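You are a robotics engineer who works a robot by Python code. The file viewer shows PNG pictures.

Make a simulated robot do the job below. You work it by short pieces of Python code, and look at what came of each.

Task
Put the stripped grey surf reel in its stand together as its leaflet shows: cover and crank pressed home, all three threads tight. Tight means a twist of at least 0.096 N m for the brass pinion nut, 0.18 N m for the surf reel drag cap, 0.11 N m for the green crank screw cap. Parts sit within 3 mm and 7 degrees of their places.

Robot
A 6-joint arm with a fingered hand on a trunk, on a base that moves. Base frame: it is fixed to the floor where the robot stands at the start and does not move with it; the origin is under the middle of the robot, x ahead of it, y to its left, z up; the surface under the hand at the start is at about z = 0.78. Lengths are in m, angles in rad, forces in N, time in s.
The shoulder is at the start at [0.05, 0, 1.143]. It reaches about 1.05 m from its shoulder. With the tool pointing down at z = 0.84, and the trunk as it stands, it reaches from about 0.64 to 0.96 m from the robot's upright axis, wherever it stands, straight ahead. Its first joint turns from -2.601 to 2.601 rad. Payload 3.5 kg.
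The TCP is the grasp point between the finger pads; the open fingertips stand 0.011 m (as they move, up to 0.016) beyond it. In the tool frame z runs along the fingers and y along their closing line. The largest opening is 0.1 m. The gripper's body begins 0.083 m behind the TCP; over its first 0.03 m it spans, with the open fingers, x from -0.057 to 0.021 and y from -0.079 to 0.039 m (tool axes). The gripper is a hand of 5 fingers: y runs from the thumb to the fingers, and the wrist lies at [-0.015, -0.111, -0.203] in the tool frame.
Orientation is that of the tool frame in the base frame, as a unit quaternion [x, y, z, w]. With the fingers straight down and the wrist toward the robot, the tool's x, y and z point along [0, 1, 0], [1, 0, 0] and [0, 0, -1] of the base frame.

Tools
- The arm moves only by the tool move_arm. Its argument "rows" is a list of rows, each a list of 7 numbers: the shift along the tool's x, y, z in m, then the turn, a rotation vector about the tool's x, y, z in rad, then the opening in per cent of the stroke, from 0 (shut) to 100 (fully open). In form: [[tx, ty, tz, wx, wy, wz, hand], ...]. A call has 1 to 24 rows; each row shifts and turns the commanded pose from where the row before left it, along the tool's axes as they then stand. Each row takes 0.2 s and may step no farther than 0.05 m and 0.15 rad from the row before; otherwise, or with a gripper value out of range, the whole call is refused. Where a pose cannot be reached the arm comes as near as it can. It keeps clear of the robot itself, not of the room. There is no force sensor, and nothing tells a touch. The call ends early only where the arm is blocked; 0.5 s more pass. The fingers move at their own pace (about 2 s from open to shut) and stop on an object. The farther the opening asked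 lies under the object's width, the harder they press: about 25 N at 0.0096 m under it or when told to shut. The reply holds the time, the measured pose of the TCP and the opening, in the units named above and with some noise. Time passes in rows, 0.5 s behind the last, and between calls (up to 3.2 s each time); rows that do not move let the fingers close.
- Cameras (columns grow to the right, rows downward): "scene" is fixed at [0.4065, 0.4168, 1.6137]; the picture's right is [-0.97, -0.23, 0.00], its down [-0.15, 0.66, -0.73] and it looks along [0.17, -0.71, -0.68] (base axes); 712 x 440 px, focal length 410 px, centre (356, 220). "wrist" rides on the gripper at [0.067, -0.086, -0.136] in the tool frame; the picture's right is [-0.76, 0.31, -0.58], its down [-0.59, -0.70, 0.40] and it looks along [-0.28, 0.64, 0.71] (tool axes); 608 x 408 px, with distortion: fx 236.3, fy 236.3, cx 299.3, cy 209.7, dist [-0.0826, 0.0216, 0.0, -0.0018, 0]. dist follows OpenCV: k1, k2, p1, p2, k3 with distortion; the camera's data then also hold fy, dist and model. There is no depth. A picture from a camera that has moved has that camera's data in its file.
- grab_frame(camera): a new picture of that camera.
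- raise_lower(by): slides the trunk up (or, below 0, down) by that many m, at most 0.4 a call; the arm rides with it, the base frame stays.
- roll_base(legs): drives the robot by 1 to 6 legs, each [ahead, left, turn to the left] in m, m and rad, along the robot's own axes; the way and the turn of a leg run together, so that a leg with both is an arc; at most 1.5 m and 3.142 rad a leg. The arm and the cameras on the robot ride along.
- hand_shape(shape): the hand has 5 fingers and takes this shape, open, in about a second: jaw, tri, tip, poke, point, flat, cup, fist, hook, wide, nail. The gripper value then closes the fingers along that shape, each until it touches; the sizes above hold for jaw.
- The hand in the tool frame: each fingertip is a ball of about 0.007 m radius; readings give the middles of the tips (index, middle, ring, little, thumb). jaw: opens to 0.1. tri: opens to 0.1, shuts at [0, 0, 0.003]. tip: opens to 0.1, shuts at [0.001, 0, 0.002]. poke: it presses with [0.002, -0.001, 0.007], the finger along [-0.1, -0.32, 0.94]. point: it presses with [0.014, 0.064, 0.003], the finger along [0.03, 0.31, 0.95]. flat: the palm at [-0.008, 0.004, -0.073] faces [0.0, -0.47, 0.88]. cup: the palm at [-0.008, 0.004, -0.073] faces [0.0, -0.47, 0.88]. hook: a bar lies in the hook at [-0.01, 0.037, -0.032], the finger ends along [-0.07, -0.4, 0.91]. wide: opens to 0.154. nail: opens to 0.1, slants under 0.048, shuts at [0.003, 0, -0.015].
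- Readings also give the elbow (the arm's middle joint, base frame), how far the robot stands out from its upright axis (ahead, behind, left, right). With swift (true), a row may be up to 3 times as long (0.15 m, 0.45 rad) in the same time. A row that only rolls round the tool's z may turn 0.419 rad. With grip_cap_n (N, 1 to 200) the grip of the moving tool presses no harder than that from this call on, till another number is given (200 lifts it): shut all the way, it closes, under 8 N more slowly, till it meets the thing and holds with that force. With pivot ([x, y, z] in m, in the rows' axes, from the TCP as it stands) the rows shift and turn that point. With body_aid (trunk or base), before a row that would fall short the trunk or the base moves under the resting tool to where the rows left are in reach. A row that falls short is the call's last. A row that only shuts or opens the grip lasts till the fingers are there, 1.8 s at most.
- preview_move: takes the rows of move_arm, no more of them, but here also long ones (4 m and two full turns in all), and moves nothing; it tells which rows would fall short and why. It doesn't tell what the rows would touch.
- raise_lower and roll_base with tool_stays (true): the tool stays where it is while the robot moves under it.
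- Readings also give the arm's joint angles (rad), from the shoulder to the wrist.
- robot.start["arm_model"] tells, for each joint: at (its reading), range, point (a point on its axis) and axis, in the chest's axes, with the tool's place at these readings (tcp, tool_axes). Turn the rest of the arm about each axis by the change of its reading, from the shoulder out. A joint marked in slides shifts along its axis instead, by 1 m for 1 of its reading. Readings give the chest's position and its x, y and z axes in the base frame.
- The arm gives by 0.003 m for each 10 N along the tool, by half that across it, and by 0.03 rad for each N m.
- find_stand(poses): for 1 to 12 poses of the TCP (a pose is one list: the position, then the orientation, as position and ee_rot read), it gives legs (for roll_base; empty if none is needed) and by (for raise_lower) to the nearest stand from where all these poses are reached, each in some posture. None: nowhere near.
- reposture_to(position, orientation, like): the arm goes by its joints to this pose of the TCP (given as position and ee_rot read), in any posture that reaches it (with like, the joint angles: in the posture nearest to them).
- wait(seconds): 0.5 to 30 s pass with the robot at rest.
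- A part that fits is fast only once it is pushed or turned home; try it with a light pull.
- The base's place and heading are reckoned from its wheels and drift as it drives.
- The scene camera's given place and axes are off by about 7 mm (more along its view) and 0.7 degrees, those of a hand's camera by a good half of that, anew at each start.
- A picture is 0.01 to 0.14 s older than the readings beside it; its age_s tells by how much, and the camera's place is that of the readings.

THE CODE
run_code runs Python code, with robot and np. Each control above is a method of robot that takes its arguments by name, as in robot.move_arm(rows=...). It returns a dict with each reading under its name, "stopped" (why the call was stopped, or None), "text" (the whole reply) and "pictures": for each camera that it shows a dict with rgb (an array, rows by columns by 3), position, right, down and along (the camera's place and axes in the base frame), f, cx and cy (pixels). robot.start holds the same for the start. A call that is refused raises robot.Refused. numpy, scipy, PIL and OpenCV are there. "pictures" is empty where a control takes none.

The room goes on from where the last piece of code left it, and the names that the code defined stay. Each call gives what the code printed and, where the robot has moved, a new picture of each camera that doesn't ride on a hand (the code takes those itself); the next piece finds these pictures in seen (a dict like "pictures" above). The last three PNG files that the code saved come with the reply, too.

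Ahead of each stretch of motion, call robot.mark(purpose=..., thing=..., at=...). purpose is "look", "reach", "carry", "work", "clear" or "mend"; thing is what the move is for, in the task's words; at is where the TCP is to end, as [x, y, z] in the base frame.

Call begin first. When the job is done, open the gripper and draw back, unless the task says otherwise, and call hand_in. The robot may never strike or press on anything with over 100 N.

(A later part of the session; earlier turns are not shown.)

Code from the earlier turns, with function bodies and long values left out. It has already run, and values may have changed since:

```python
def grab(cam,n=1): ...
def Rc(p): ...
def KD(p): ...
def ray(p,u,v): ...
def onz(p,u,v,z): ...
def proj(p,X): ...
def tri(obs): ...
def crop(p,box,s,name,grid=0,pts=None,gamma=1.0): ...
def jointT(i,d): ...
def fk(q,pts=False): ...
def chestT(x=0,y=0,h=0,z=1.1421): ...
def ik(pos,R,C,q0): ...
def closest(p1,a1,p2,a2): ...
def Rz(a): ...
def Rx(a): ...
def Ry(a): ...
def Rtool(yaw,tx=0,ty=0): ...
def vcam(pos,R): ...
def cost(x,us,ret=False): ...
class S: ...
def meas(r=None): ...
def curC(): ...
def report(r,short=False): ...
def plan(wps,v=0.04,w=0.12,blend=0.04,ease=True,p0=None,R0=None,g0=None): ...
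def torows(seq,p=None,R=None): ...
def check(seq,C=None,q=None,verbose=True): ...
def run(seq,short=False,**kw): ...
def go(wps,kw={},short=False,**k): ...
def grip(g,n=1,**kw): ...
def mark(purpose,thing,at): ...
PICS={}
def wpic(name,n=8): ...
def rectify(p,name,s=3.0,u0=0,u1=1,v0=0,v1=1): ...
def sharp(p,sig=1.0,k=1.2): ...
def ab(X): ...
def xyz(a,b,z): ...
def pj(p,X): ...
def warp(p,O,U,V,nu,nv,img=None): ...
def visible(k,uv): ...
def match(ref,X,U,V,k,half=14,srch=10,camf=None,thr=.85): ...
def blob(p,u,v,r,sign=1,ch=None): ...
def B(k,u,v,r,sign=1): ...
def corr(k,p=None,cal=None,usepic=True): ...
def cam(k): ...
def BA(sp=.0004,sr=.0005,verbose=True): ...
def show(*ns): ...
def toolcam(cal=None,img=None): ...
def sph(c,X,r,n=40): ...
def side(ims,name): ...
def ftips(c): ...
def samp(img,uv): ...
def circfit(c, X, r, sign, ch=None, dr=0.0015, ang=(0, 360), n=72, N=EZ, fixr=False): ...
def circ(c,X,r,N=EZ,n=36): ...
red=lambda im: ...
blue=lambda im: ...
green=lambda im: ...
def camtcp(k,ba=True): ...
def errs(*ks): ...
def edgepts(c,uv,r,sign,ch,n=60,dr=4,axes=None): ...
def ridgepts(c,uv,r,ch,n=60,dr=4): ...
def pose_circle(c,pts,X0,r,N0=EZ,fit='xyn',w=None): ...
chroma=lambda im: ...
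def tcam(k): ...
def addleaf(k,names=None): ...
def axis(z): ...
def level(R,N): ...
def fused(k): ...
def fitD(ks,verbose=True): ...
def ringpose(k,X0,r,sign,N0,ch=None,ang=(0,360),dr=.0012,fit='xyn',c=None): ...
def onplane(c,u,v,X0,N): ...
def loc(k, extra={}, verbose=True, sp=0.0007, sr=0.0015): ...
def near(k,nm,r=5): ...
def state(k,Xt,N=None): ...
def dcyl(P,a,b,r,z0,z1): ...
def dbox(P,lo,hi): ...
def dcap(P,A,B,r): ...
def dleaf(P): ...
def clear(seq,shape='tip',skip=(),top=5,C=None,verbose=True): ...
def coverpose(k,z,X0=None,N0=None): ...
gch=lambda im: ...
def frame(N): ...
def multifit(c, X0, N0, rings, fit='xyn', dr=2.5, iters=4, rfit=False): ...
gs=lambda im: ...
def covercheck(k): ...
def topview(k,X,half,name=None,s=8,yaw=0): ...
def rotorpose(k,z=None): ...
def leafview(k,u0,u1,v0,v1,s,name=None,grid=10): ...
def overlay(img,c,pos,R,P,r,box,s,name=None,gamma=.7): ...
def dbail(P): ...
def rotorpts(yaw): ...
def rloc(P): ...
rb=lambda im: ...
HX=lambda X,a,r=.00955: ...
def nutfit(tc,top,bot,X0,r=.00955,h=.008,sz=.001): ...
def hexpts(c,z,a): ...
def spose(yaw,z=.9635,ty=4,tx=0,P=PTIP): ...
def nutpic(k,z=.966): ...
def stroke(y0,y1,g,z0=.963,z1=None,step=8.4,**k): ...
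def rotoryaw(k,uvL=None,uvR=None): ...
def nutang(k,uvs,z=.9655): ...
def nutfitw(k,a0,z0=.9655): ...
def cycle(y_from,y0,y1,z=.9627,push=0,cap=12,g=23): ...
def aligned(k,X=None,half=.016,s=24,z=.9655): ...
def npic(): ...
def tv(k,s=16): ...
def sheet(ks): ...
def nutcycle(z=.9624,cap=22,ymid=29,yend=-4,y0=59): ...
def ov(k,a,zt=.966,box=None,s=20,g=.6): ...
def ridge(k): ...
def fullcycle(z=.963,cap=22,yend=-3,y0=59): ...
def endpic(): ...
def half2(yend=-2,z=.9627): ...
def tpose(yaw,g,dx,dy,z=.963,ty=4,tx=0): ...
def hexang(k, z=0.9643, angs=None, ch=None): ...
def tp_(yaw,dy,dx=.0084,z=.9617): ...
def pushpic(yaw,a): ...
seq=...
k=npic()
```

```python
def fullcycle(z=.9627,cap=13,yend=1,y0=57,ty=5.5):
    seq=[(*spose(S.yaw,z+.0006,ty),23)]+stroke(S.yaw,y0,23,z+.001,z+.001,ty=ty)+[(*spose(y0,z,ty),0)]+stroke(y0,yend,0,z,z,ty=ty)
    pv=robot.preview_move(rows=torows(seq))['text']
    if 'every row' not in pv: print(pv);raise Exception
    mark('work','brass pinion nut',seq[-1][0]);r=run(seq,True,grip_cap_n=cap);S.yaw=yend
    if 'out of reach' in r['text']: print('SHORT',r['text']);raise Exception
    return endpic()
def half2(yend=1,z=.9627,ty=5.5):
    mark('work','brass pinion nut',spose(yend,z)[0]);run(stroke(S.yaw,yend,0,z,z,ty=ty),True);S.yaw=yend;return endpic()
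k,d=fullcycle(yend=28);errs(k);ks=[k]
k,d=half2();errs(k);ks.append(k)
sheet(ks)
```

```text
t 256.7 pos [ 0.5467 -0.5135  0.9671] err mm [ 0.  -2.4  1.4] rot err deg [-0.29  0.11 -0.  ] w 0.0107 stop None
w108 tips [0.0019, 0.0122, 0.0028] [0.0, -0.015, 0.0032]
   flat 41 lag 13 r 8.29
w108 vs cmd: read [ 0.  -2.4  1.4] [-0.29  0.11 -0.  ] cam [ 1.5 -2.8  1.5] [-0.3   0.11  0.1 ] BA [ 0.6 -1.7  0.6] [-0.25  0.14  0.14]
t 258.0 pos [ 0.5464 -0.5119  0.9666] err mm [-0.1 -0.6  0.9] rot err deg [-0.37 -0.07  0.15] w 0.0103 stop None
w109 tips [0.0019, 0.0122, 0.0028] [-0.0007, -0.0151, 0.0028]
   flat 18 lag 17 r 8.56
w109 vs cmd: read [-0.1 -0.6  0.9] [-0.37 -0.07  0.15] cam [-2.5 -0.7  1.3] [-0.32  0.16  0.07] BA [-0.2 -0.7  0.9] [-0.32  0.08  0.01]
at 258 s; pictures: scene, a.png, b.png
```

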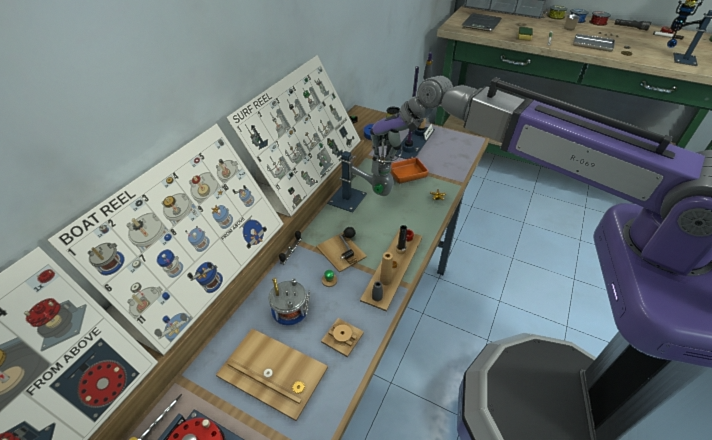

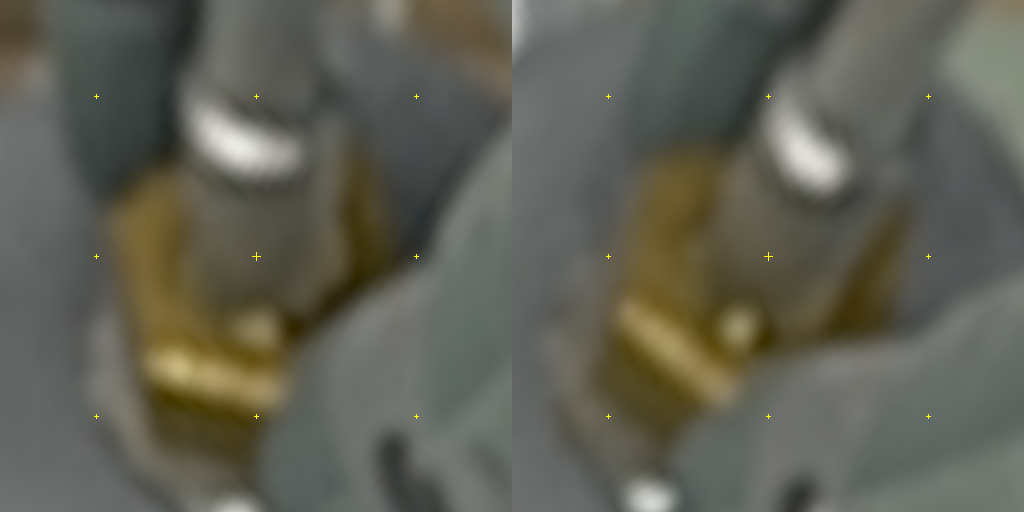

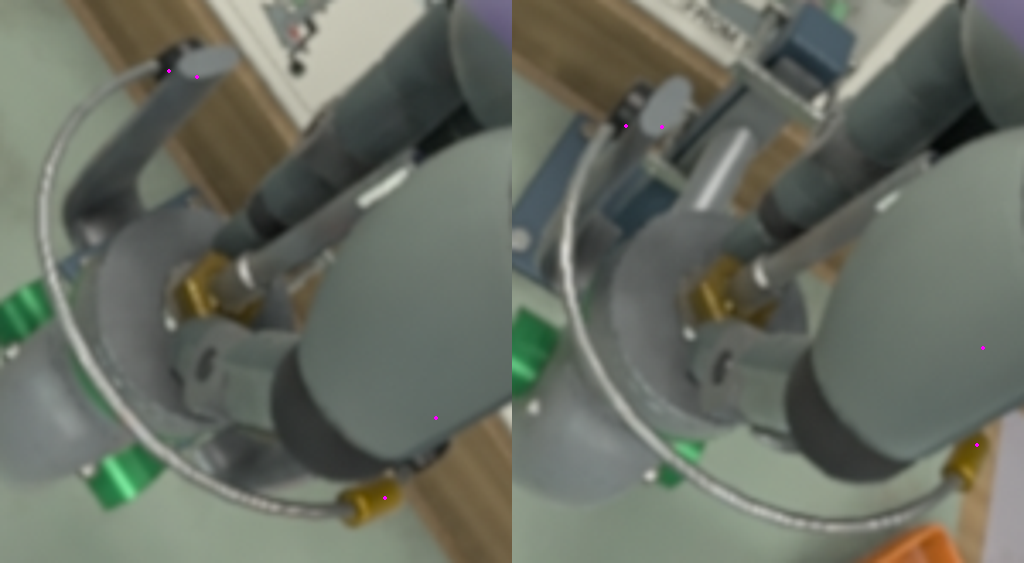

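```python
ks=[]
for ye in(-2,20):
    k,d=fullcycle(yend=ye,y0=58);errs(k);ks.append(k)
    if not -6<d<22: break
sheet(ks)
```

```text
t 262.7 pos [ 0.5466 -0.5143  0.9678] err mm [ 0.1 -3.   2.1] rot err deg [-0.22  0.29  0.39] w 0.0199 stop None
w110 tips [0.0019, 0.0122, 0.0028] [-0.0032, -0.0144, 0.0016]
   flat 32 lag -26 r 8.83
w110 vs cmd: read [ 0.1 -3.   2.1] [-0.22  0.29  0.39] cam [-0.  -3.1  0.2] [-0.3   0.21  0.29] BA [-0.6 -2.8  0.2] [-0.33  0.25  0.33]
at 263 s; pictures: scene, a.png, b.png
```

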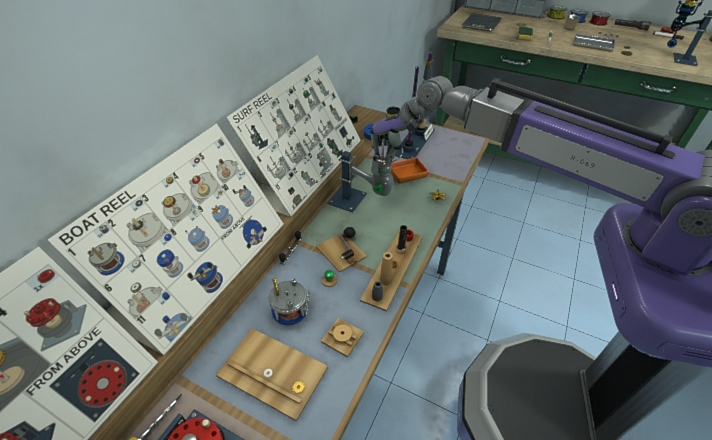

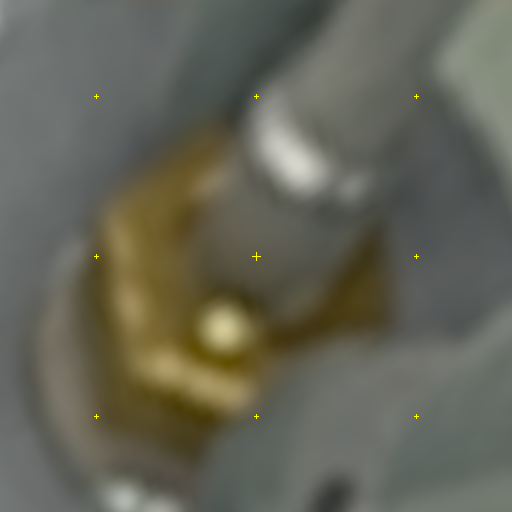

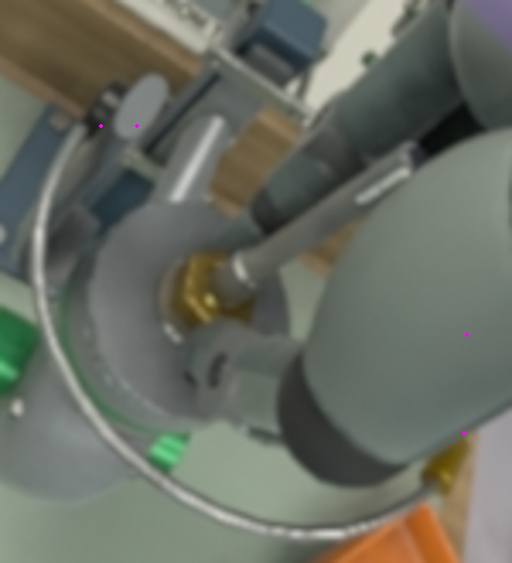

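```python
k,d=fullcycle(yend=12,y0=36,cap=15,ty=7,z=.9624);errs(k);sheet(['w110',k])
```

```text
t 265.3 pos [ 0.548  -0.5105  0.966 ] err mm [1.4 0.8 0.6] rot err deg [-0.02 -0.03 -0.19] w 0.0252 stop None
w111 tips [0.0005, 0.0135, 0.0027] [-0.0008, -0.0171, 0.002]
   flat 30 lag 18 r 8.76
w111 vs cmd: read [1.4 0.8 0.6] [-0.02 -0.03 -0.19] cam [ 0.3 -0.7 -0.6] [-0.12 -0.19 -0.08] BA [ 0.5 -0.3  0.4] [-0.14 -0.24 -0.09]
at 266 s; pictures: scene, a.png, b.png
```

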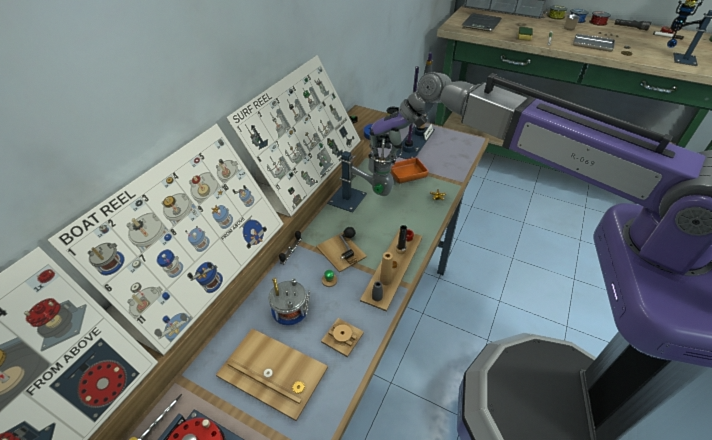

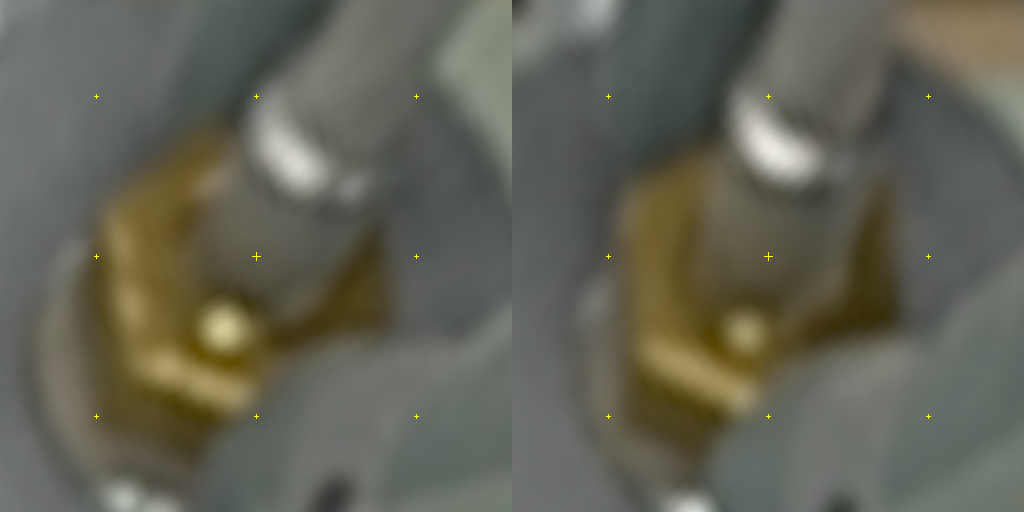

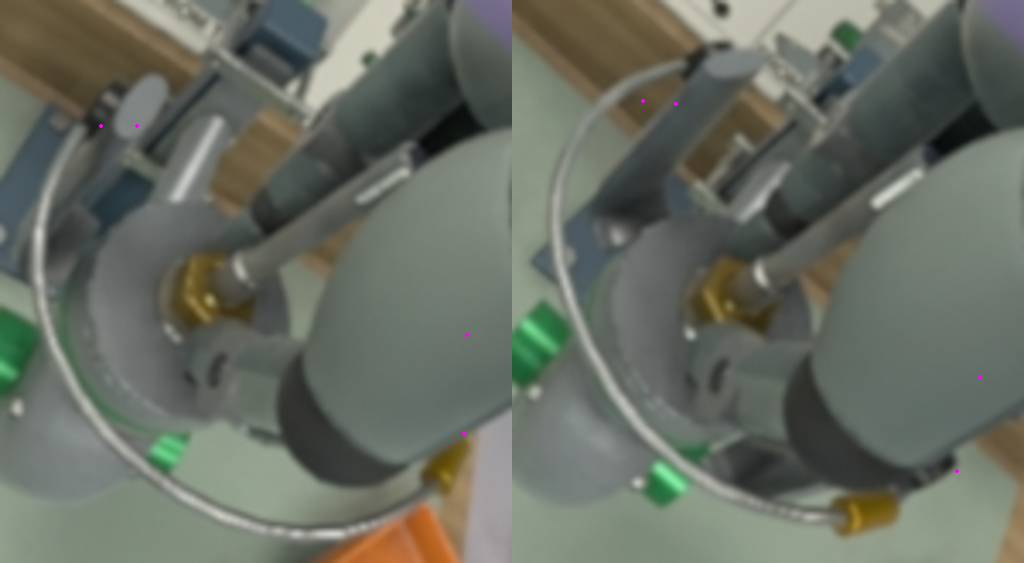

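```python
k,d=fullcycle(yend=12,y0=42,cap=200,ty=4,z=.963);errs(k);sheet(['w111',k])
```

```text
t 268.2 pos [ 0.5475 -0.5104  0.9665] err mm [0.9 0.7 0.5] rot err deg [-0.18  0.31  0.15] w 0.0168 stop None
w112 tips [0.0019, 0.0107, 0.0022] [-0.0024, -0.0137, 0.0019]
   flat 24 lag 12 r 8.64
w112 vs cmd: read [0.9 0.7 0.5] [-0.18  0.31  0.15] cam [-0.   0.4  1.3] [-0.07  0.32  0.07] BA [ 0.2 -0.1  0.6] [-0.12  0.33  0.11]
at 268 s; pictures: scene, a.png, b.png
```

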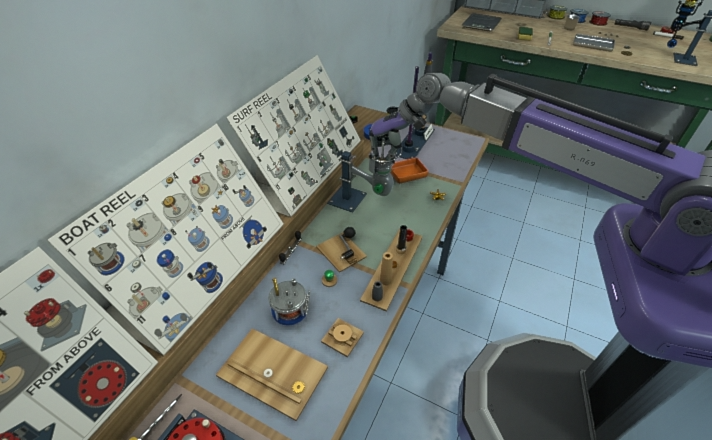

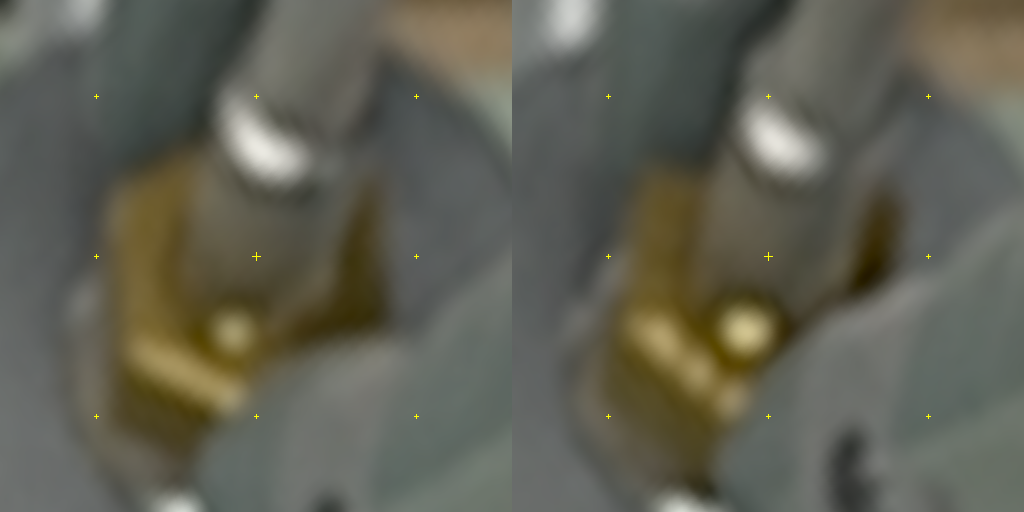

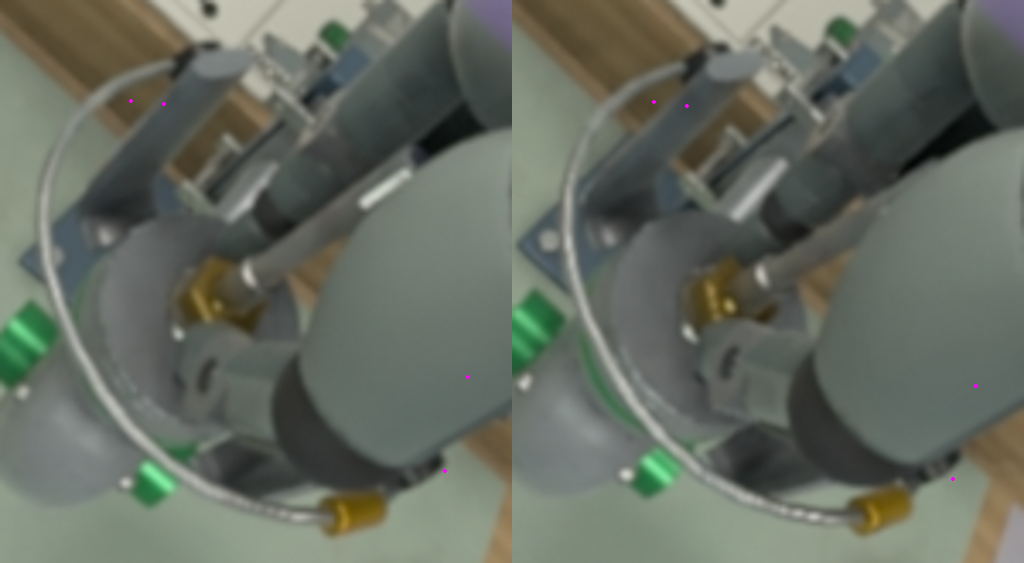

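```python
k,d=half2(yend=-6,z=.963,ty=4);errs(k);ks=['w112',k]
if d<20:
    k,d=half2(yend=-24,z=.963,ty=4);errs(k);ks.append(k)
sheet(ks)
```

```text
t 269.3 pos [ 0.5462 -0.5118  0.9668] err mm [-0.3 -0.5  0.8] rot err deg [-0.17  0.24  0.12] w 0.0121 stop None
w113 tips [0.0016, 0.0111, 0.0028] [0.0, -0.0145, 0.0019]
   flat 58 lag 4 r 8.64
w113 vs cmd: read [-0.3 -0.5  0.8] [-0.17  0.24  0.12] cam [-0.3 -0.8 -0.1] [-0.35  0.2   0.18] BA [-0.6 -0.5  0.5] [-0.3   0.16  0.17]
t 270.3 pos [ 0.5459 -0.5117  0.9667] err mm [-0.5 -0.3  0.7] rot err deg [0.1  0.22 0.37] w 0.0116 stop None
w114 tips [0.0016, 0.0111, 0.0028] [0.0, -0.0145, 0.0019]
   flat 40 lag 4 r 8.45
w114 vs cmd: read [-0.5 -0.3  0.7] [0.1  0.22 0.37] cam [-1.4  0.1  1.2] [0.1  0.34 0.39] BA [-0.7  0.   1.2] [0.06 0.3  0.37]
at 270 s; pictures: scene, a.png, b.png
```

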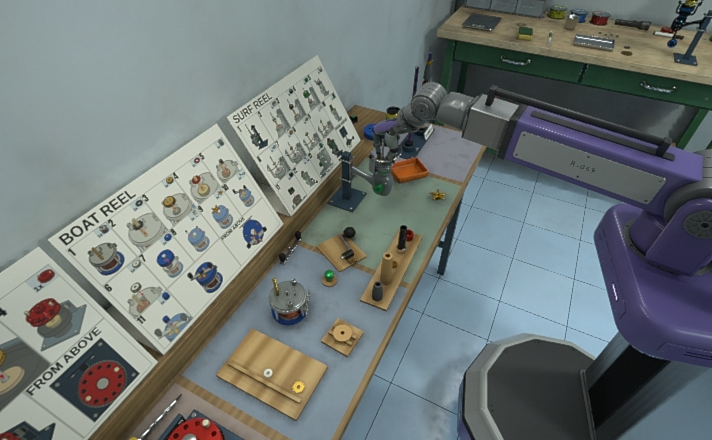

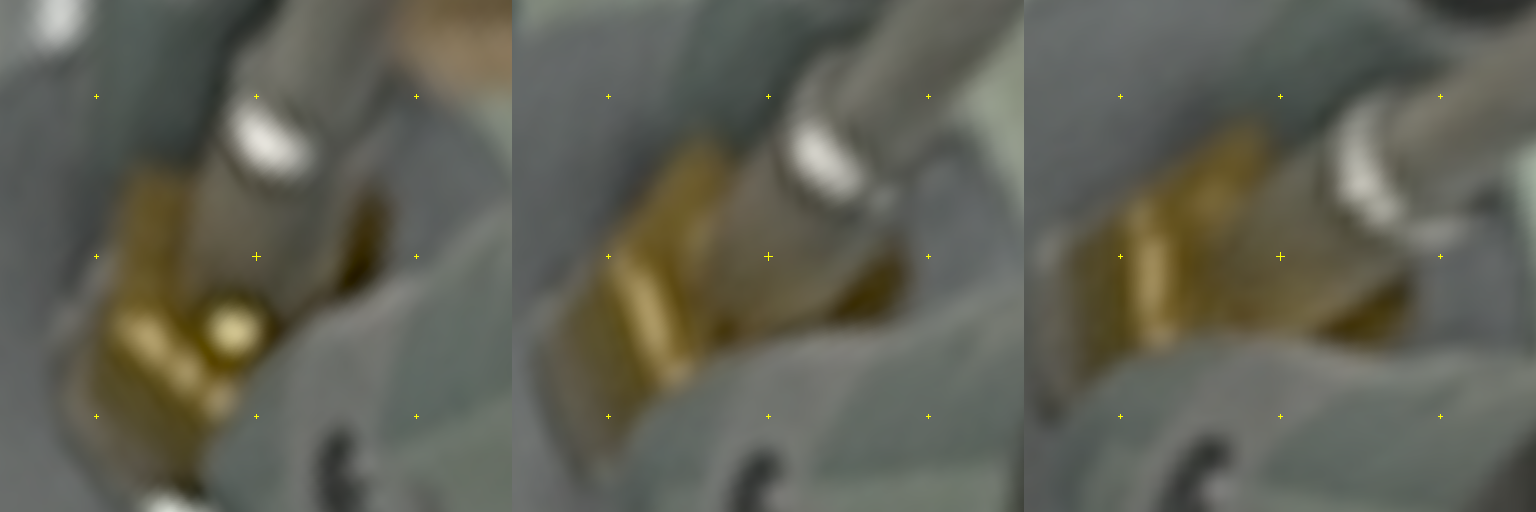

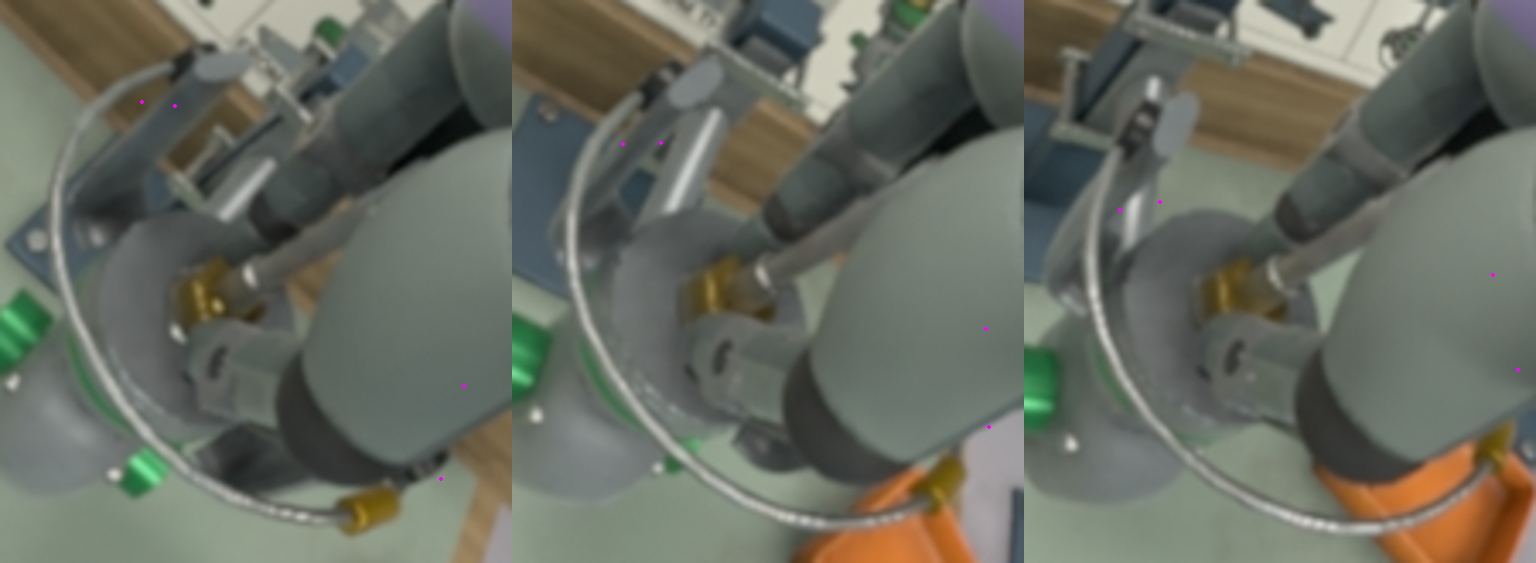

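```python
ks=[]
for y0,ye in((48,-4),(58,22)):
    k,d=fullcycle(yend=ye,y0=y0,cap=200,ty=4,z=.963);errs(k);ks.append(k)
    if not -6<d<16: break
sheet(ks)
```

```text
t 274.9 pos [ 0.5458 -0.5122  0.9661] err mm [-0.7 -0.9  0.1] rot err deg [-0.11  0.24  0.1 ] w 0.0178 stop None
w115 tips [0.0017, 0.0125, 0.0034] [-0.0025, -0.0124, 0.0021]
   flat 7 lag 11 r 8.78
w115 vs cmd: read [-0.7 -0.9  0.1] [-0.11  0.24  0.1 ] cam [-2.2 -1.5 -0.5] [-0.17  0.18  0.16] BA [-1.  -1.4 -0.3] [-0.15  0.14  0.17]
t 279.0 pos [ 0.5483 -0.5115  0.9669] err mm [ 1.7 -0.4  0.9] rot err deg [0.05 0.21 0.12] w 0.027 stop None
w116 tips [0.0013, 0.014, 0.003] [0.0001, -0.0187, 0.0038]
   flat 26 lag 4 r 8.54
w116 vs cmd: read [ 1.7 -0.4  0.9] [0.05 0.21 0.12] cam [ 0.6 -1.5  1.2] [-0.06  0.01  0.16] BA [ 1.4 -0.9  0.7] [-0.04 -0.    0.18]
at 280 s; pictures: scene, a.png, b.png
```

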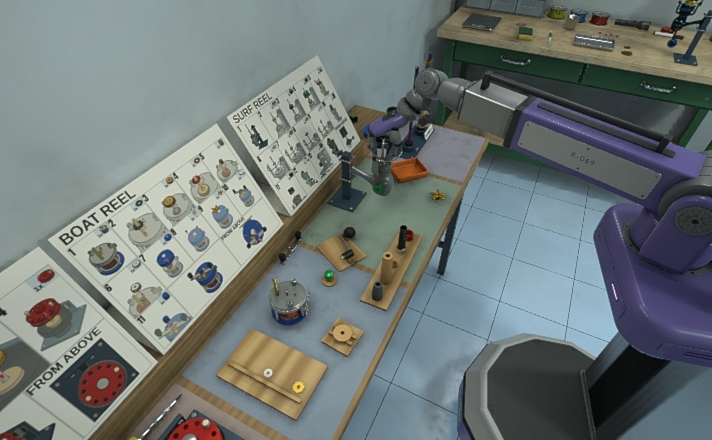

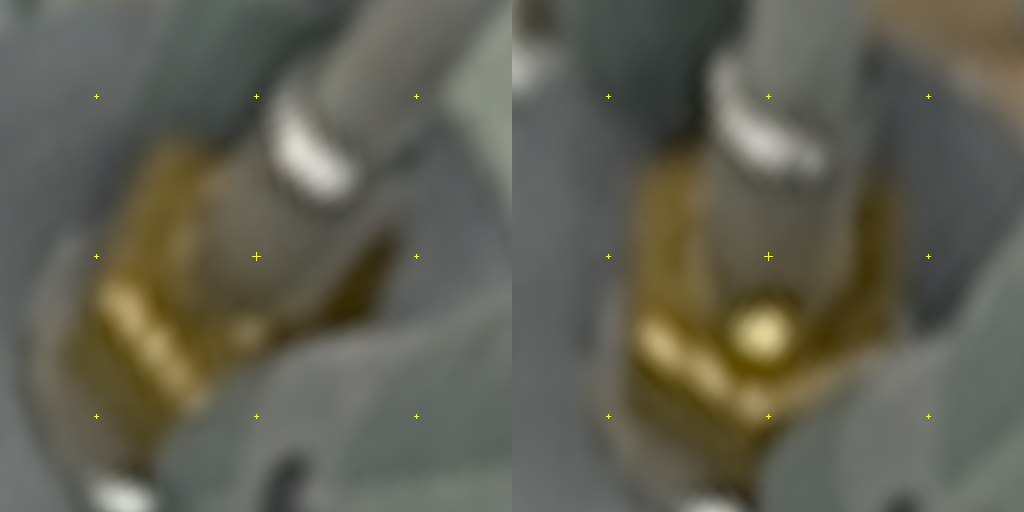

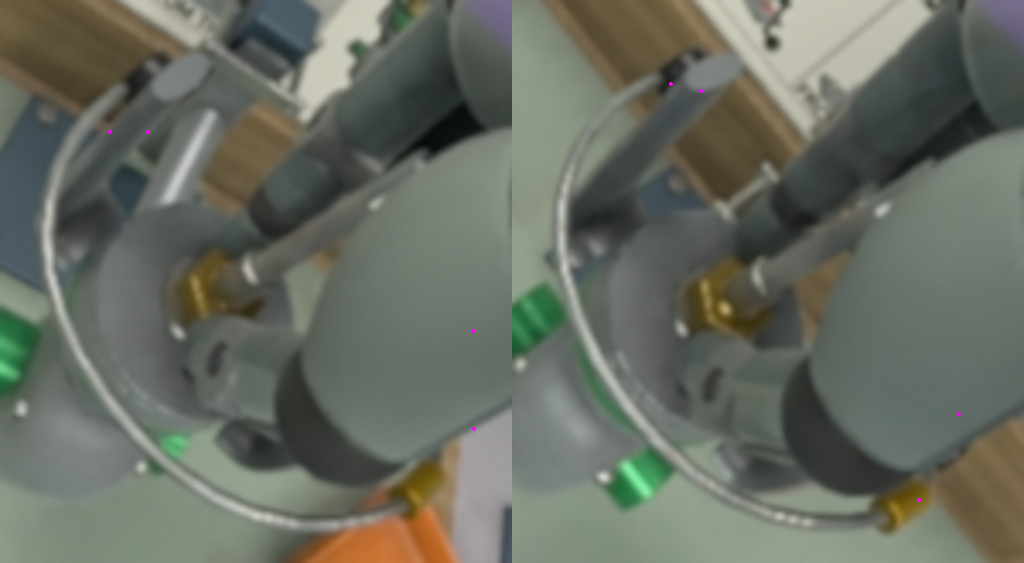

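```python
r=grip(0,1);print(r['fingertips'])
k,d=half2(yend=-3,z=.9628,ty=4);ks=[k]
for y0,ye in((58,-3),(58,22)):
    if not -6<d<18: break
    k,d=fullcycle(yend=ye,y0=y0,cap=200,ty=4,z=.9628);errs(k);ks.append(k)
sheet(ks)
```

```text
t 280.8 pos [ 0.5471 -0.5123  0.9675] err mm [ 0.5 -1.2  1.5] rot err deg [-0.01 -0.04  0.2 ] w 0.0114 stop None
[[0.0026, 0.0115, 0.0029], [-0.0087, -0.0141, -0.0385], [-0.0221, -0.0183, -0.0467], [-0.0318, -0.0175, -0.0559], [-0.0016, -0.0155, 0.0019]]
t 281.9 pos [ 0.5459 -0.5119  0.9663] err mm [-0.6 -0.6  0.5] rot err deg [-0.1   0.36  0.25] w 0.0106 stop None
w117 tips [0.0026, 0.0115, 0.0029] [-0.0028, -0.0136, 0.0022]
   flat 8 lag 11 r 8.71
t 286.9 pos [ 0.5525 -0.5166  0.9669] err mm [ 6.  -5.3  1.1] rot err deg [-0.03 -0.3  -0.1 ] w 0.0006 stop None
w118 tips [0.0021, 0.0039, 0.0011] [-0.0046, 0.0048, -0.0056]
   flat 48 lag -9 r 9.13
w118 vs cmd: read [ 6.  -5.3  1.1] [-0.03 -0.3  -0.1 ] cam [ 4.  -6.2  0.9] [-0.08 -0.2  -0.24] BA [ 5.4 -4.9 -0. ] [-0.04 -0.19 -0.11]
at 287 s; pictures: scene, a.png, b.png
```

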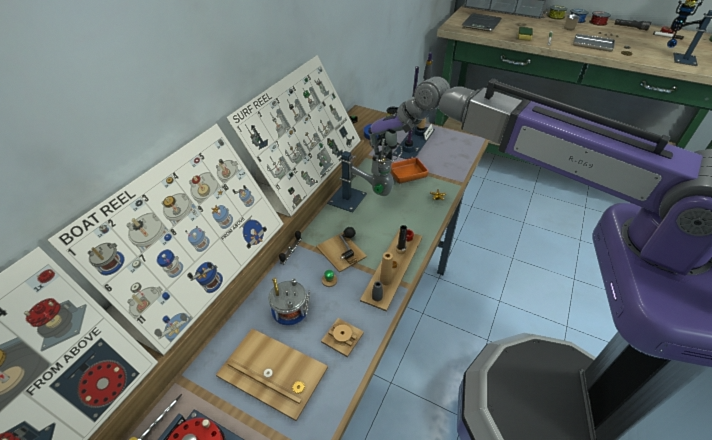

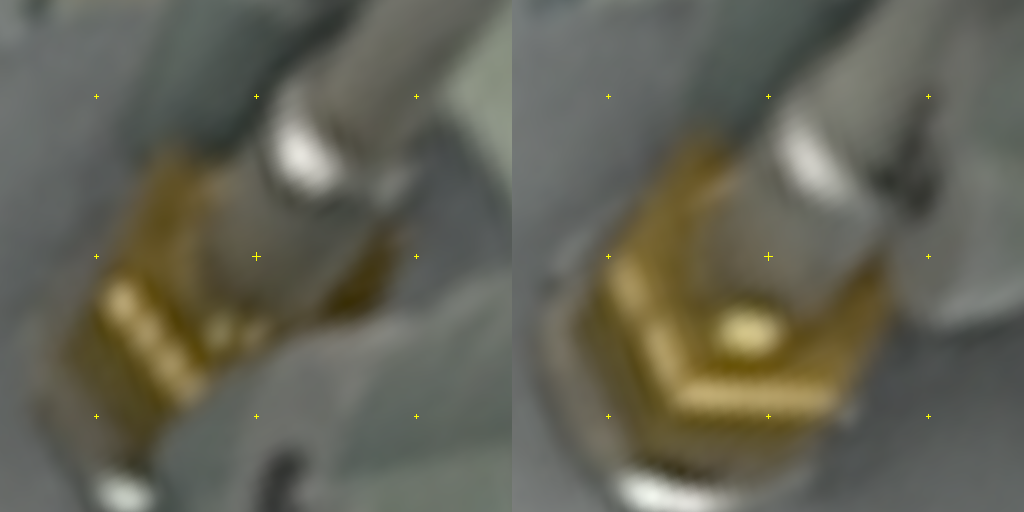

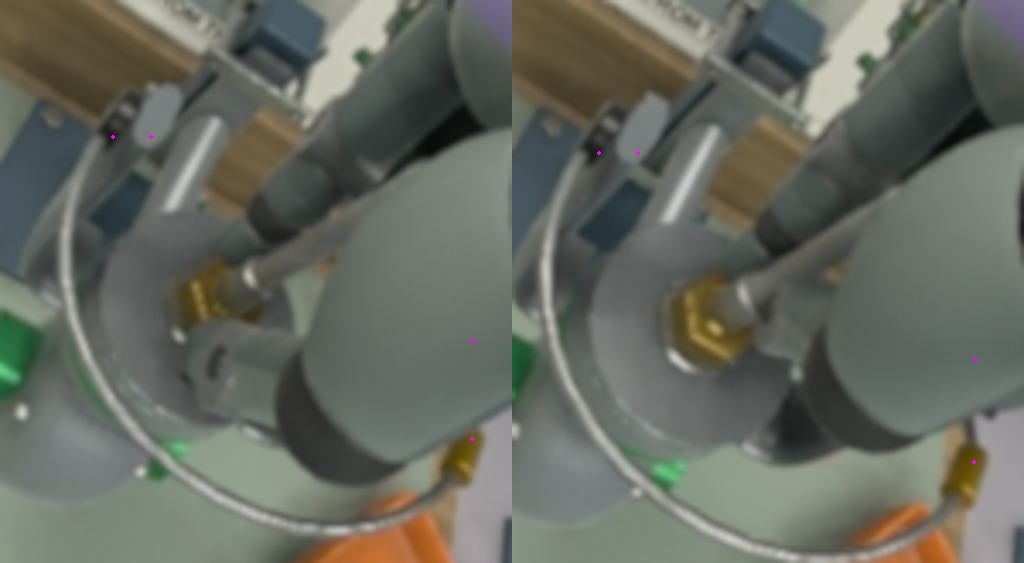

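```python
mark('work','brass pinion nut',S.p)
run([(*spose(-3,.9634),24),(*spose(2,.9642),24)],True);S.yaw=2
k=npic();loc(k);errs(k);print(ridge(k))
side([topview(k_,axis(.9655),.016,s=20,yaw=-14) for k_ in('w64','w118',k)],'a.png')
crop(cam(k),(170,140,410,380),3.2,'b.png',gamma=.8,grid=20,pts=pj(cam(k),np.array(list(rotorpts(-104).values()))))
```

```text
t 288.5 pos [ 0.5476 -0.5112  0.9683] err mm [1.  0.  1.1] rot err deg [-0.15  0.19  0.15] w 0.0247 stop None
w119 tips [-0.0004, 0.0188, 0.0038] [-0.0006, -0.0236, 0.0041]
loc w119 34 rms 0.05 [0.33 0.95 0.12] [-0.06  0.04  0.1 ] {}
w119 vs cmd: read [1.  0.  1.1] [-0.15  0.19  0.15] cam [-0.1 -0.9  0.2] [-0.16  0.09  0.11] BA [0.3 0.1 0.4] [-0.22  0.13  0.2 ]
(np.float64(122.67577096224912), np.float64(8.837963489933719), np.float64(0.6745256132627867), np.float64(-27.0))
at 289 s; pictures: scene, a.png, b.png
```

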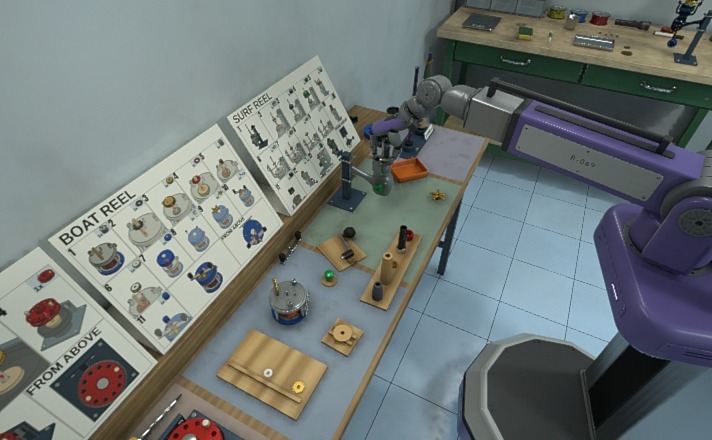

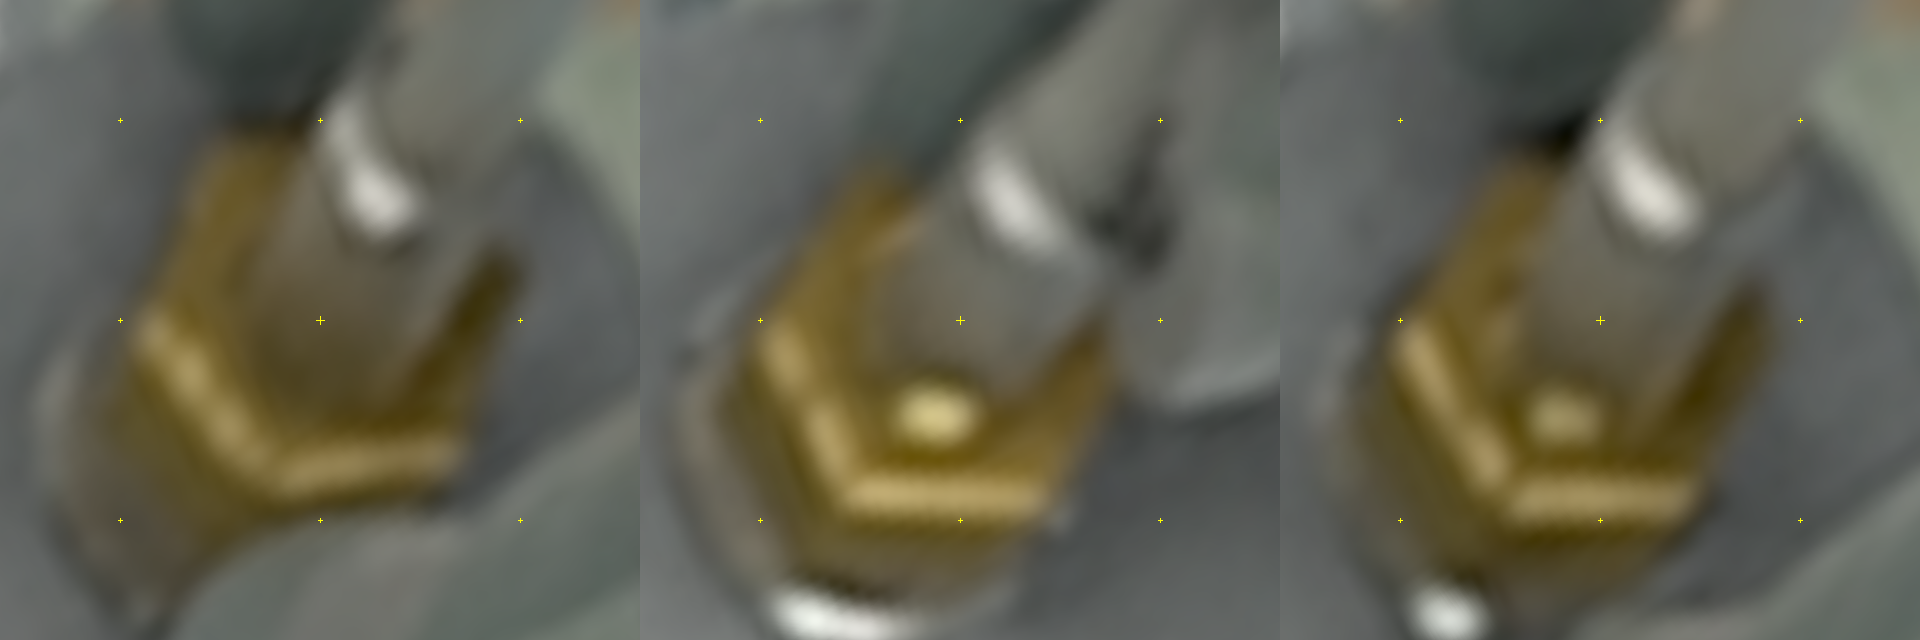

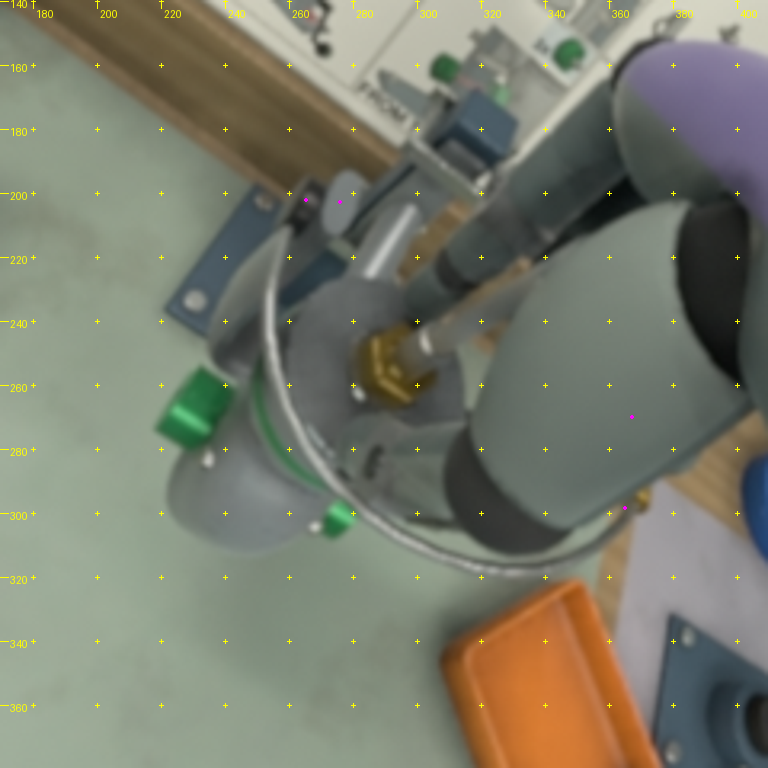

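```python
pu,Ru=spose(10,1.021,0)
mark('mend','brass pinion nut',pu)
seq=plan([(spose(2,.975)[0],spose(2)[1],19,.008),(spose(4,1.0)[0],spose(4)[1],17,.015),(pu,Ru,17,.02)],blend=.004);clear(seq,'tip',top=4)
run(seq,True)
r=robot.hand_shape(shape='tri');S.g=100;report(r,True);print(r['fingertips'])
r=grip(23,1);print(r['fingertips'])
k=npic();loc(k);errs(k);c=cam(k);tc=tcam(k)
print(rotoryaw(k,tuple(pj(c,rotorpts(-104)['armL'])[0])))
crop(sharp(c),(190,150,410,370),4.5,'a.png',gamma=.8,grid=20,pts=np.r_[pj(c,np.array(list(rotorpts(-104).values()))),pj(tc,np.array(r['fingertips']))])
```

```text
clear: shaft 2(curled@1), bail 3(thumb@0), armR 4(curled@0), disc 6(index@0)
t 290.4 pos [ 0.5467 -0.5105  1.0266] err mm [0.1 0.5 2.6] rot err deg [ 0.08 -0.08 -0.3 ] w 0.0194 stop None
t 291.3 pos [ 0.5466 -0.5105  1.0262] err mm [-0.   0.5  2.2] rot err deg [ 0.16 -0.01 -0.3 ] w 0.0973 stop None
[[0.0075, 0.0546, 0.0001], [-0.0092, 0.0512, 0.004], [-0.0227, -0.0171, -0.0411], [-0.0334, -0.0158, -0.0483], [-0.0011, -0.0567, 0.0028]]
t 293.7 pos [ 0.5466 -0.5105  1.0262] err mm [-0.   0.5  2.2] rot err deg [ 0.16 -0.01 -0.3 ] w 0.0231 stop None
[[0.0094, 0.0198, 0.0043], [-0.0089, 0.018, 0.0042], [-0.0237, -0.0162, -0.0409], [-0.0334, -0.0158, -0.0483], [0.0008, -0.0198, 0.0035]]
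w120 tips [0.0094, 0.0198, 0.0043] [0.0008, -0.0198, 0.0035]
loc w120 36 rms 0.04 [ 0.16 -0.15 -0.39] [ 0.02  0.01 -0.  ] {}
w120 vs cmd: read [-0.   0.5  2.2] [ 0.16 -0.01 -0.3 ] cam [ 0.8 -0.6  1.5] [ 0.01 -0.07 -0.3 ] BA [ 1.  -0.7  1.1] [ 0.02 -0.06 -0.3 ]
[(-102.6, 38.0)]
at 294 s; pictures: scene, a.png
```

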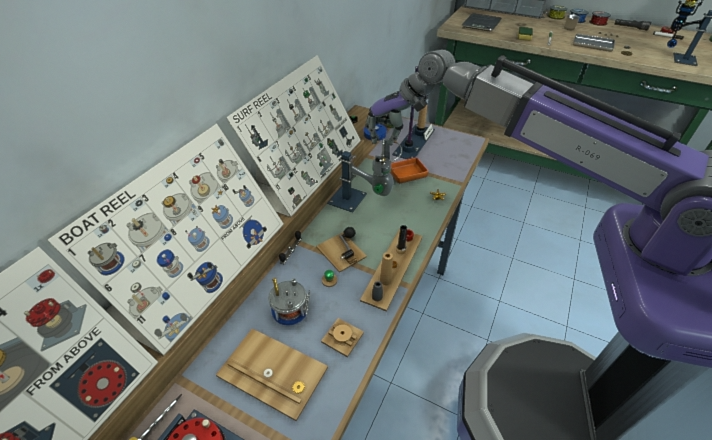

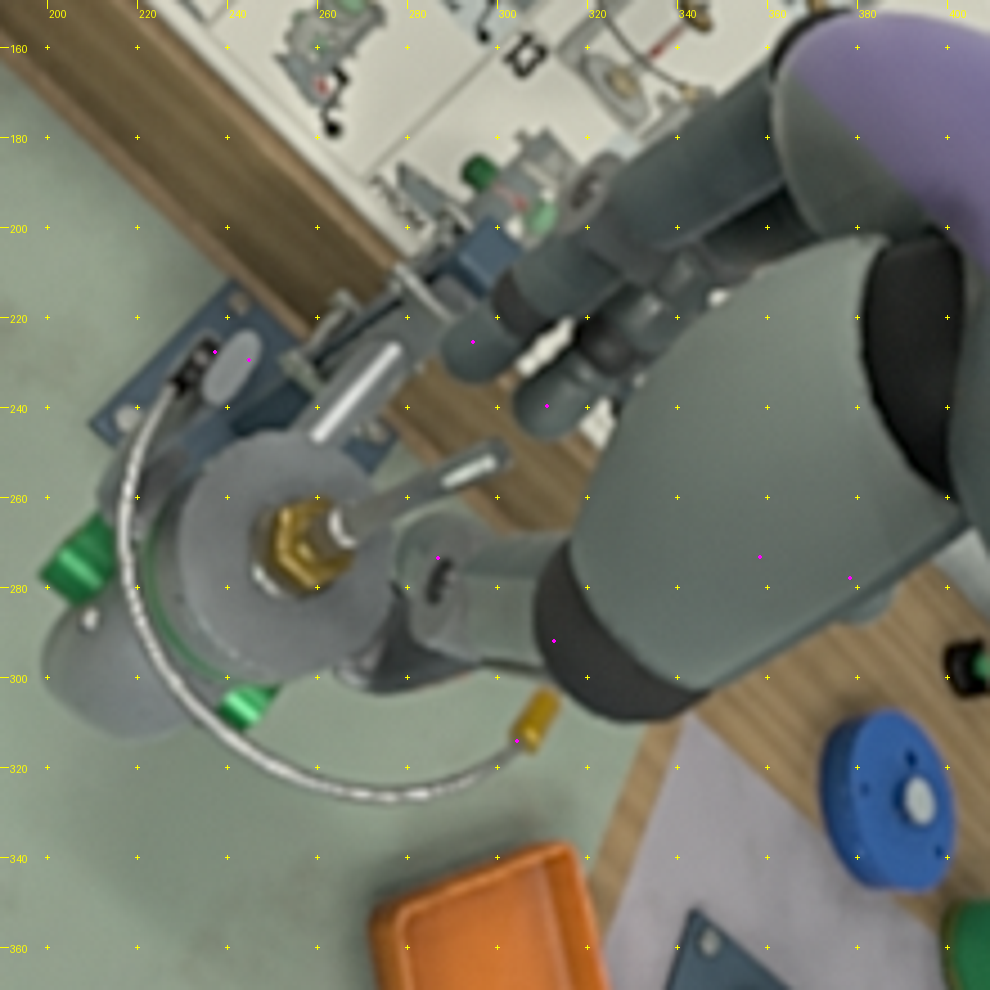

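```python
PTRI=np.array([-.0042,-.0008,.0038]);S.ry=6
def qpose(yaw,z=.9628,tx=-1,P=None): return spose(yaw,z,0,tx,PTRI if P is None else P)
def qstroke(y0,y1,g,z=.9628,step=8.4):
    n=int(np.ceil(abs(y1-y0)/step));return [(*qpose(y0+(y1-y0)*t,z),g) for t in np.arange(1,n+1)/n]
pd,Rd=qpose(5,.9632)
seq=plan([(pd+[0,0,.04],Rd,20,.018),(pd+[0,0,.010],Rd,20,.014),(pd,Rd,20,.006)],blend=.003)
clear(seq,'tri',top=6)
mark('reach','brass pinion nut',pd);run(seq,True);S.yaw=5
def qpic():
    k=npic();loc(k,verbose=False);errs(k);a,r,sl,da=ridge(k);print('   flat %.0f lag %.0f r %.2f'%(a%60,(a-S.yaw+30)%60-30,r))
    tp,Rt=camtcp(k);W=tp+PICS[k]['tips'][[0,1,4]]@Rt.T;Rf=Rtool(-14+S.yaw);print('   rel idx,mid,thumb',(((W-axis(0))@Rf)*[1e3,1e3,-1e3]).round(1).tolist())
    return k
k=qpic();sheet([k])
```

```text
clear: disc 2(thumb@5), bail 2(thumb@5), shaft 6(thumb@3), armR 10(curled@5), armL 24(thumb@1), body 29(thumb@5)
t 295.4 pos [ 0.549  -0.5062  0.9676] err mm [1.5 0.7 0.6] rot err deg [-0.13  0.44  0.4 ] w 0.0193 stop None
w121 tips [0.0098, 0.0179, 0.0039] [0.0002, -0.0181, 0.0033]
w121 vs cmd: read [1.5 0.7 0.6] [-0.13  0.44  0.4 ] cam [0.4 0.  1.1] [-0.21  0.33  0.28] BA [ 1.  -0.2  0.7] [-0.18  0.34  0.25]
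   flat 0 lag -5 r 9.10
   rel idx,mid,thumb [[14.0, 19.7, 963.9], [-4.5, 18.7, 963.5], [4.2, -16.3, 964.2]]
at 295 s; pictures: scene, a.png, b.png
```

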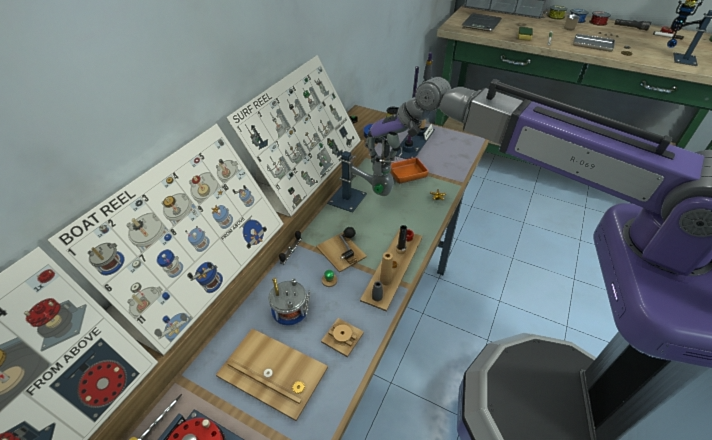

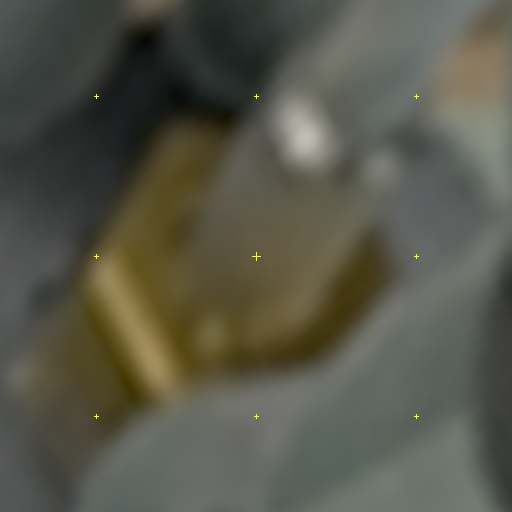

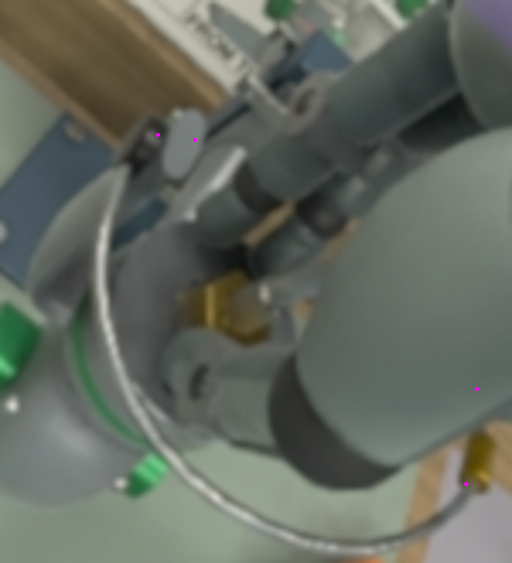

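```python
PTRI=np.array([-.0042,-.0003,.0038])
mark('work','brass pinion nut',qpose(5,.9616)[0])
run([(*qpose(5,.9616),20),(*qpose(5,.9616),0),(*qpose(5,.9616),0)],True,grip_cap_n=200)
k=qpic();sheet(['w121',k])
```

```text
t 296.4 pos [ 0.5478 -0.5068  0.9676] err mm [0.8 0.  2.2] rot err deg [-0.13  0.44  0.4 ] w 0.0161 stop None
w122 tips [0.0093, 0.0107, 0.0026] [-0.0001, -0.0166, 0.0031]
w122 vs cmd: read [0.8 0.  2.2] [-0.13  0.44  0.4 ] cam [ 1.7 -0.4  1.3] [-0.08  0.31  0.36] BA [ 1.3 -0.5  1.5] [-0.18  0.3   0.32]
   flat 4 lag -1 r 8.94
   rel idx,mid,thumb [[13.3, 12.3, 964.4], [-5.3, 14.6, 962.8], [3.7, -15.0, 963.6]]
at 296 s; pictures: scene, a.png, b.png
```

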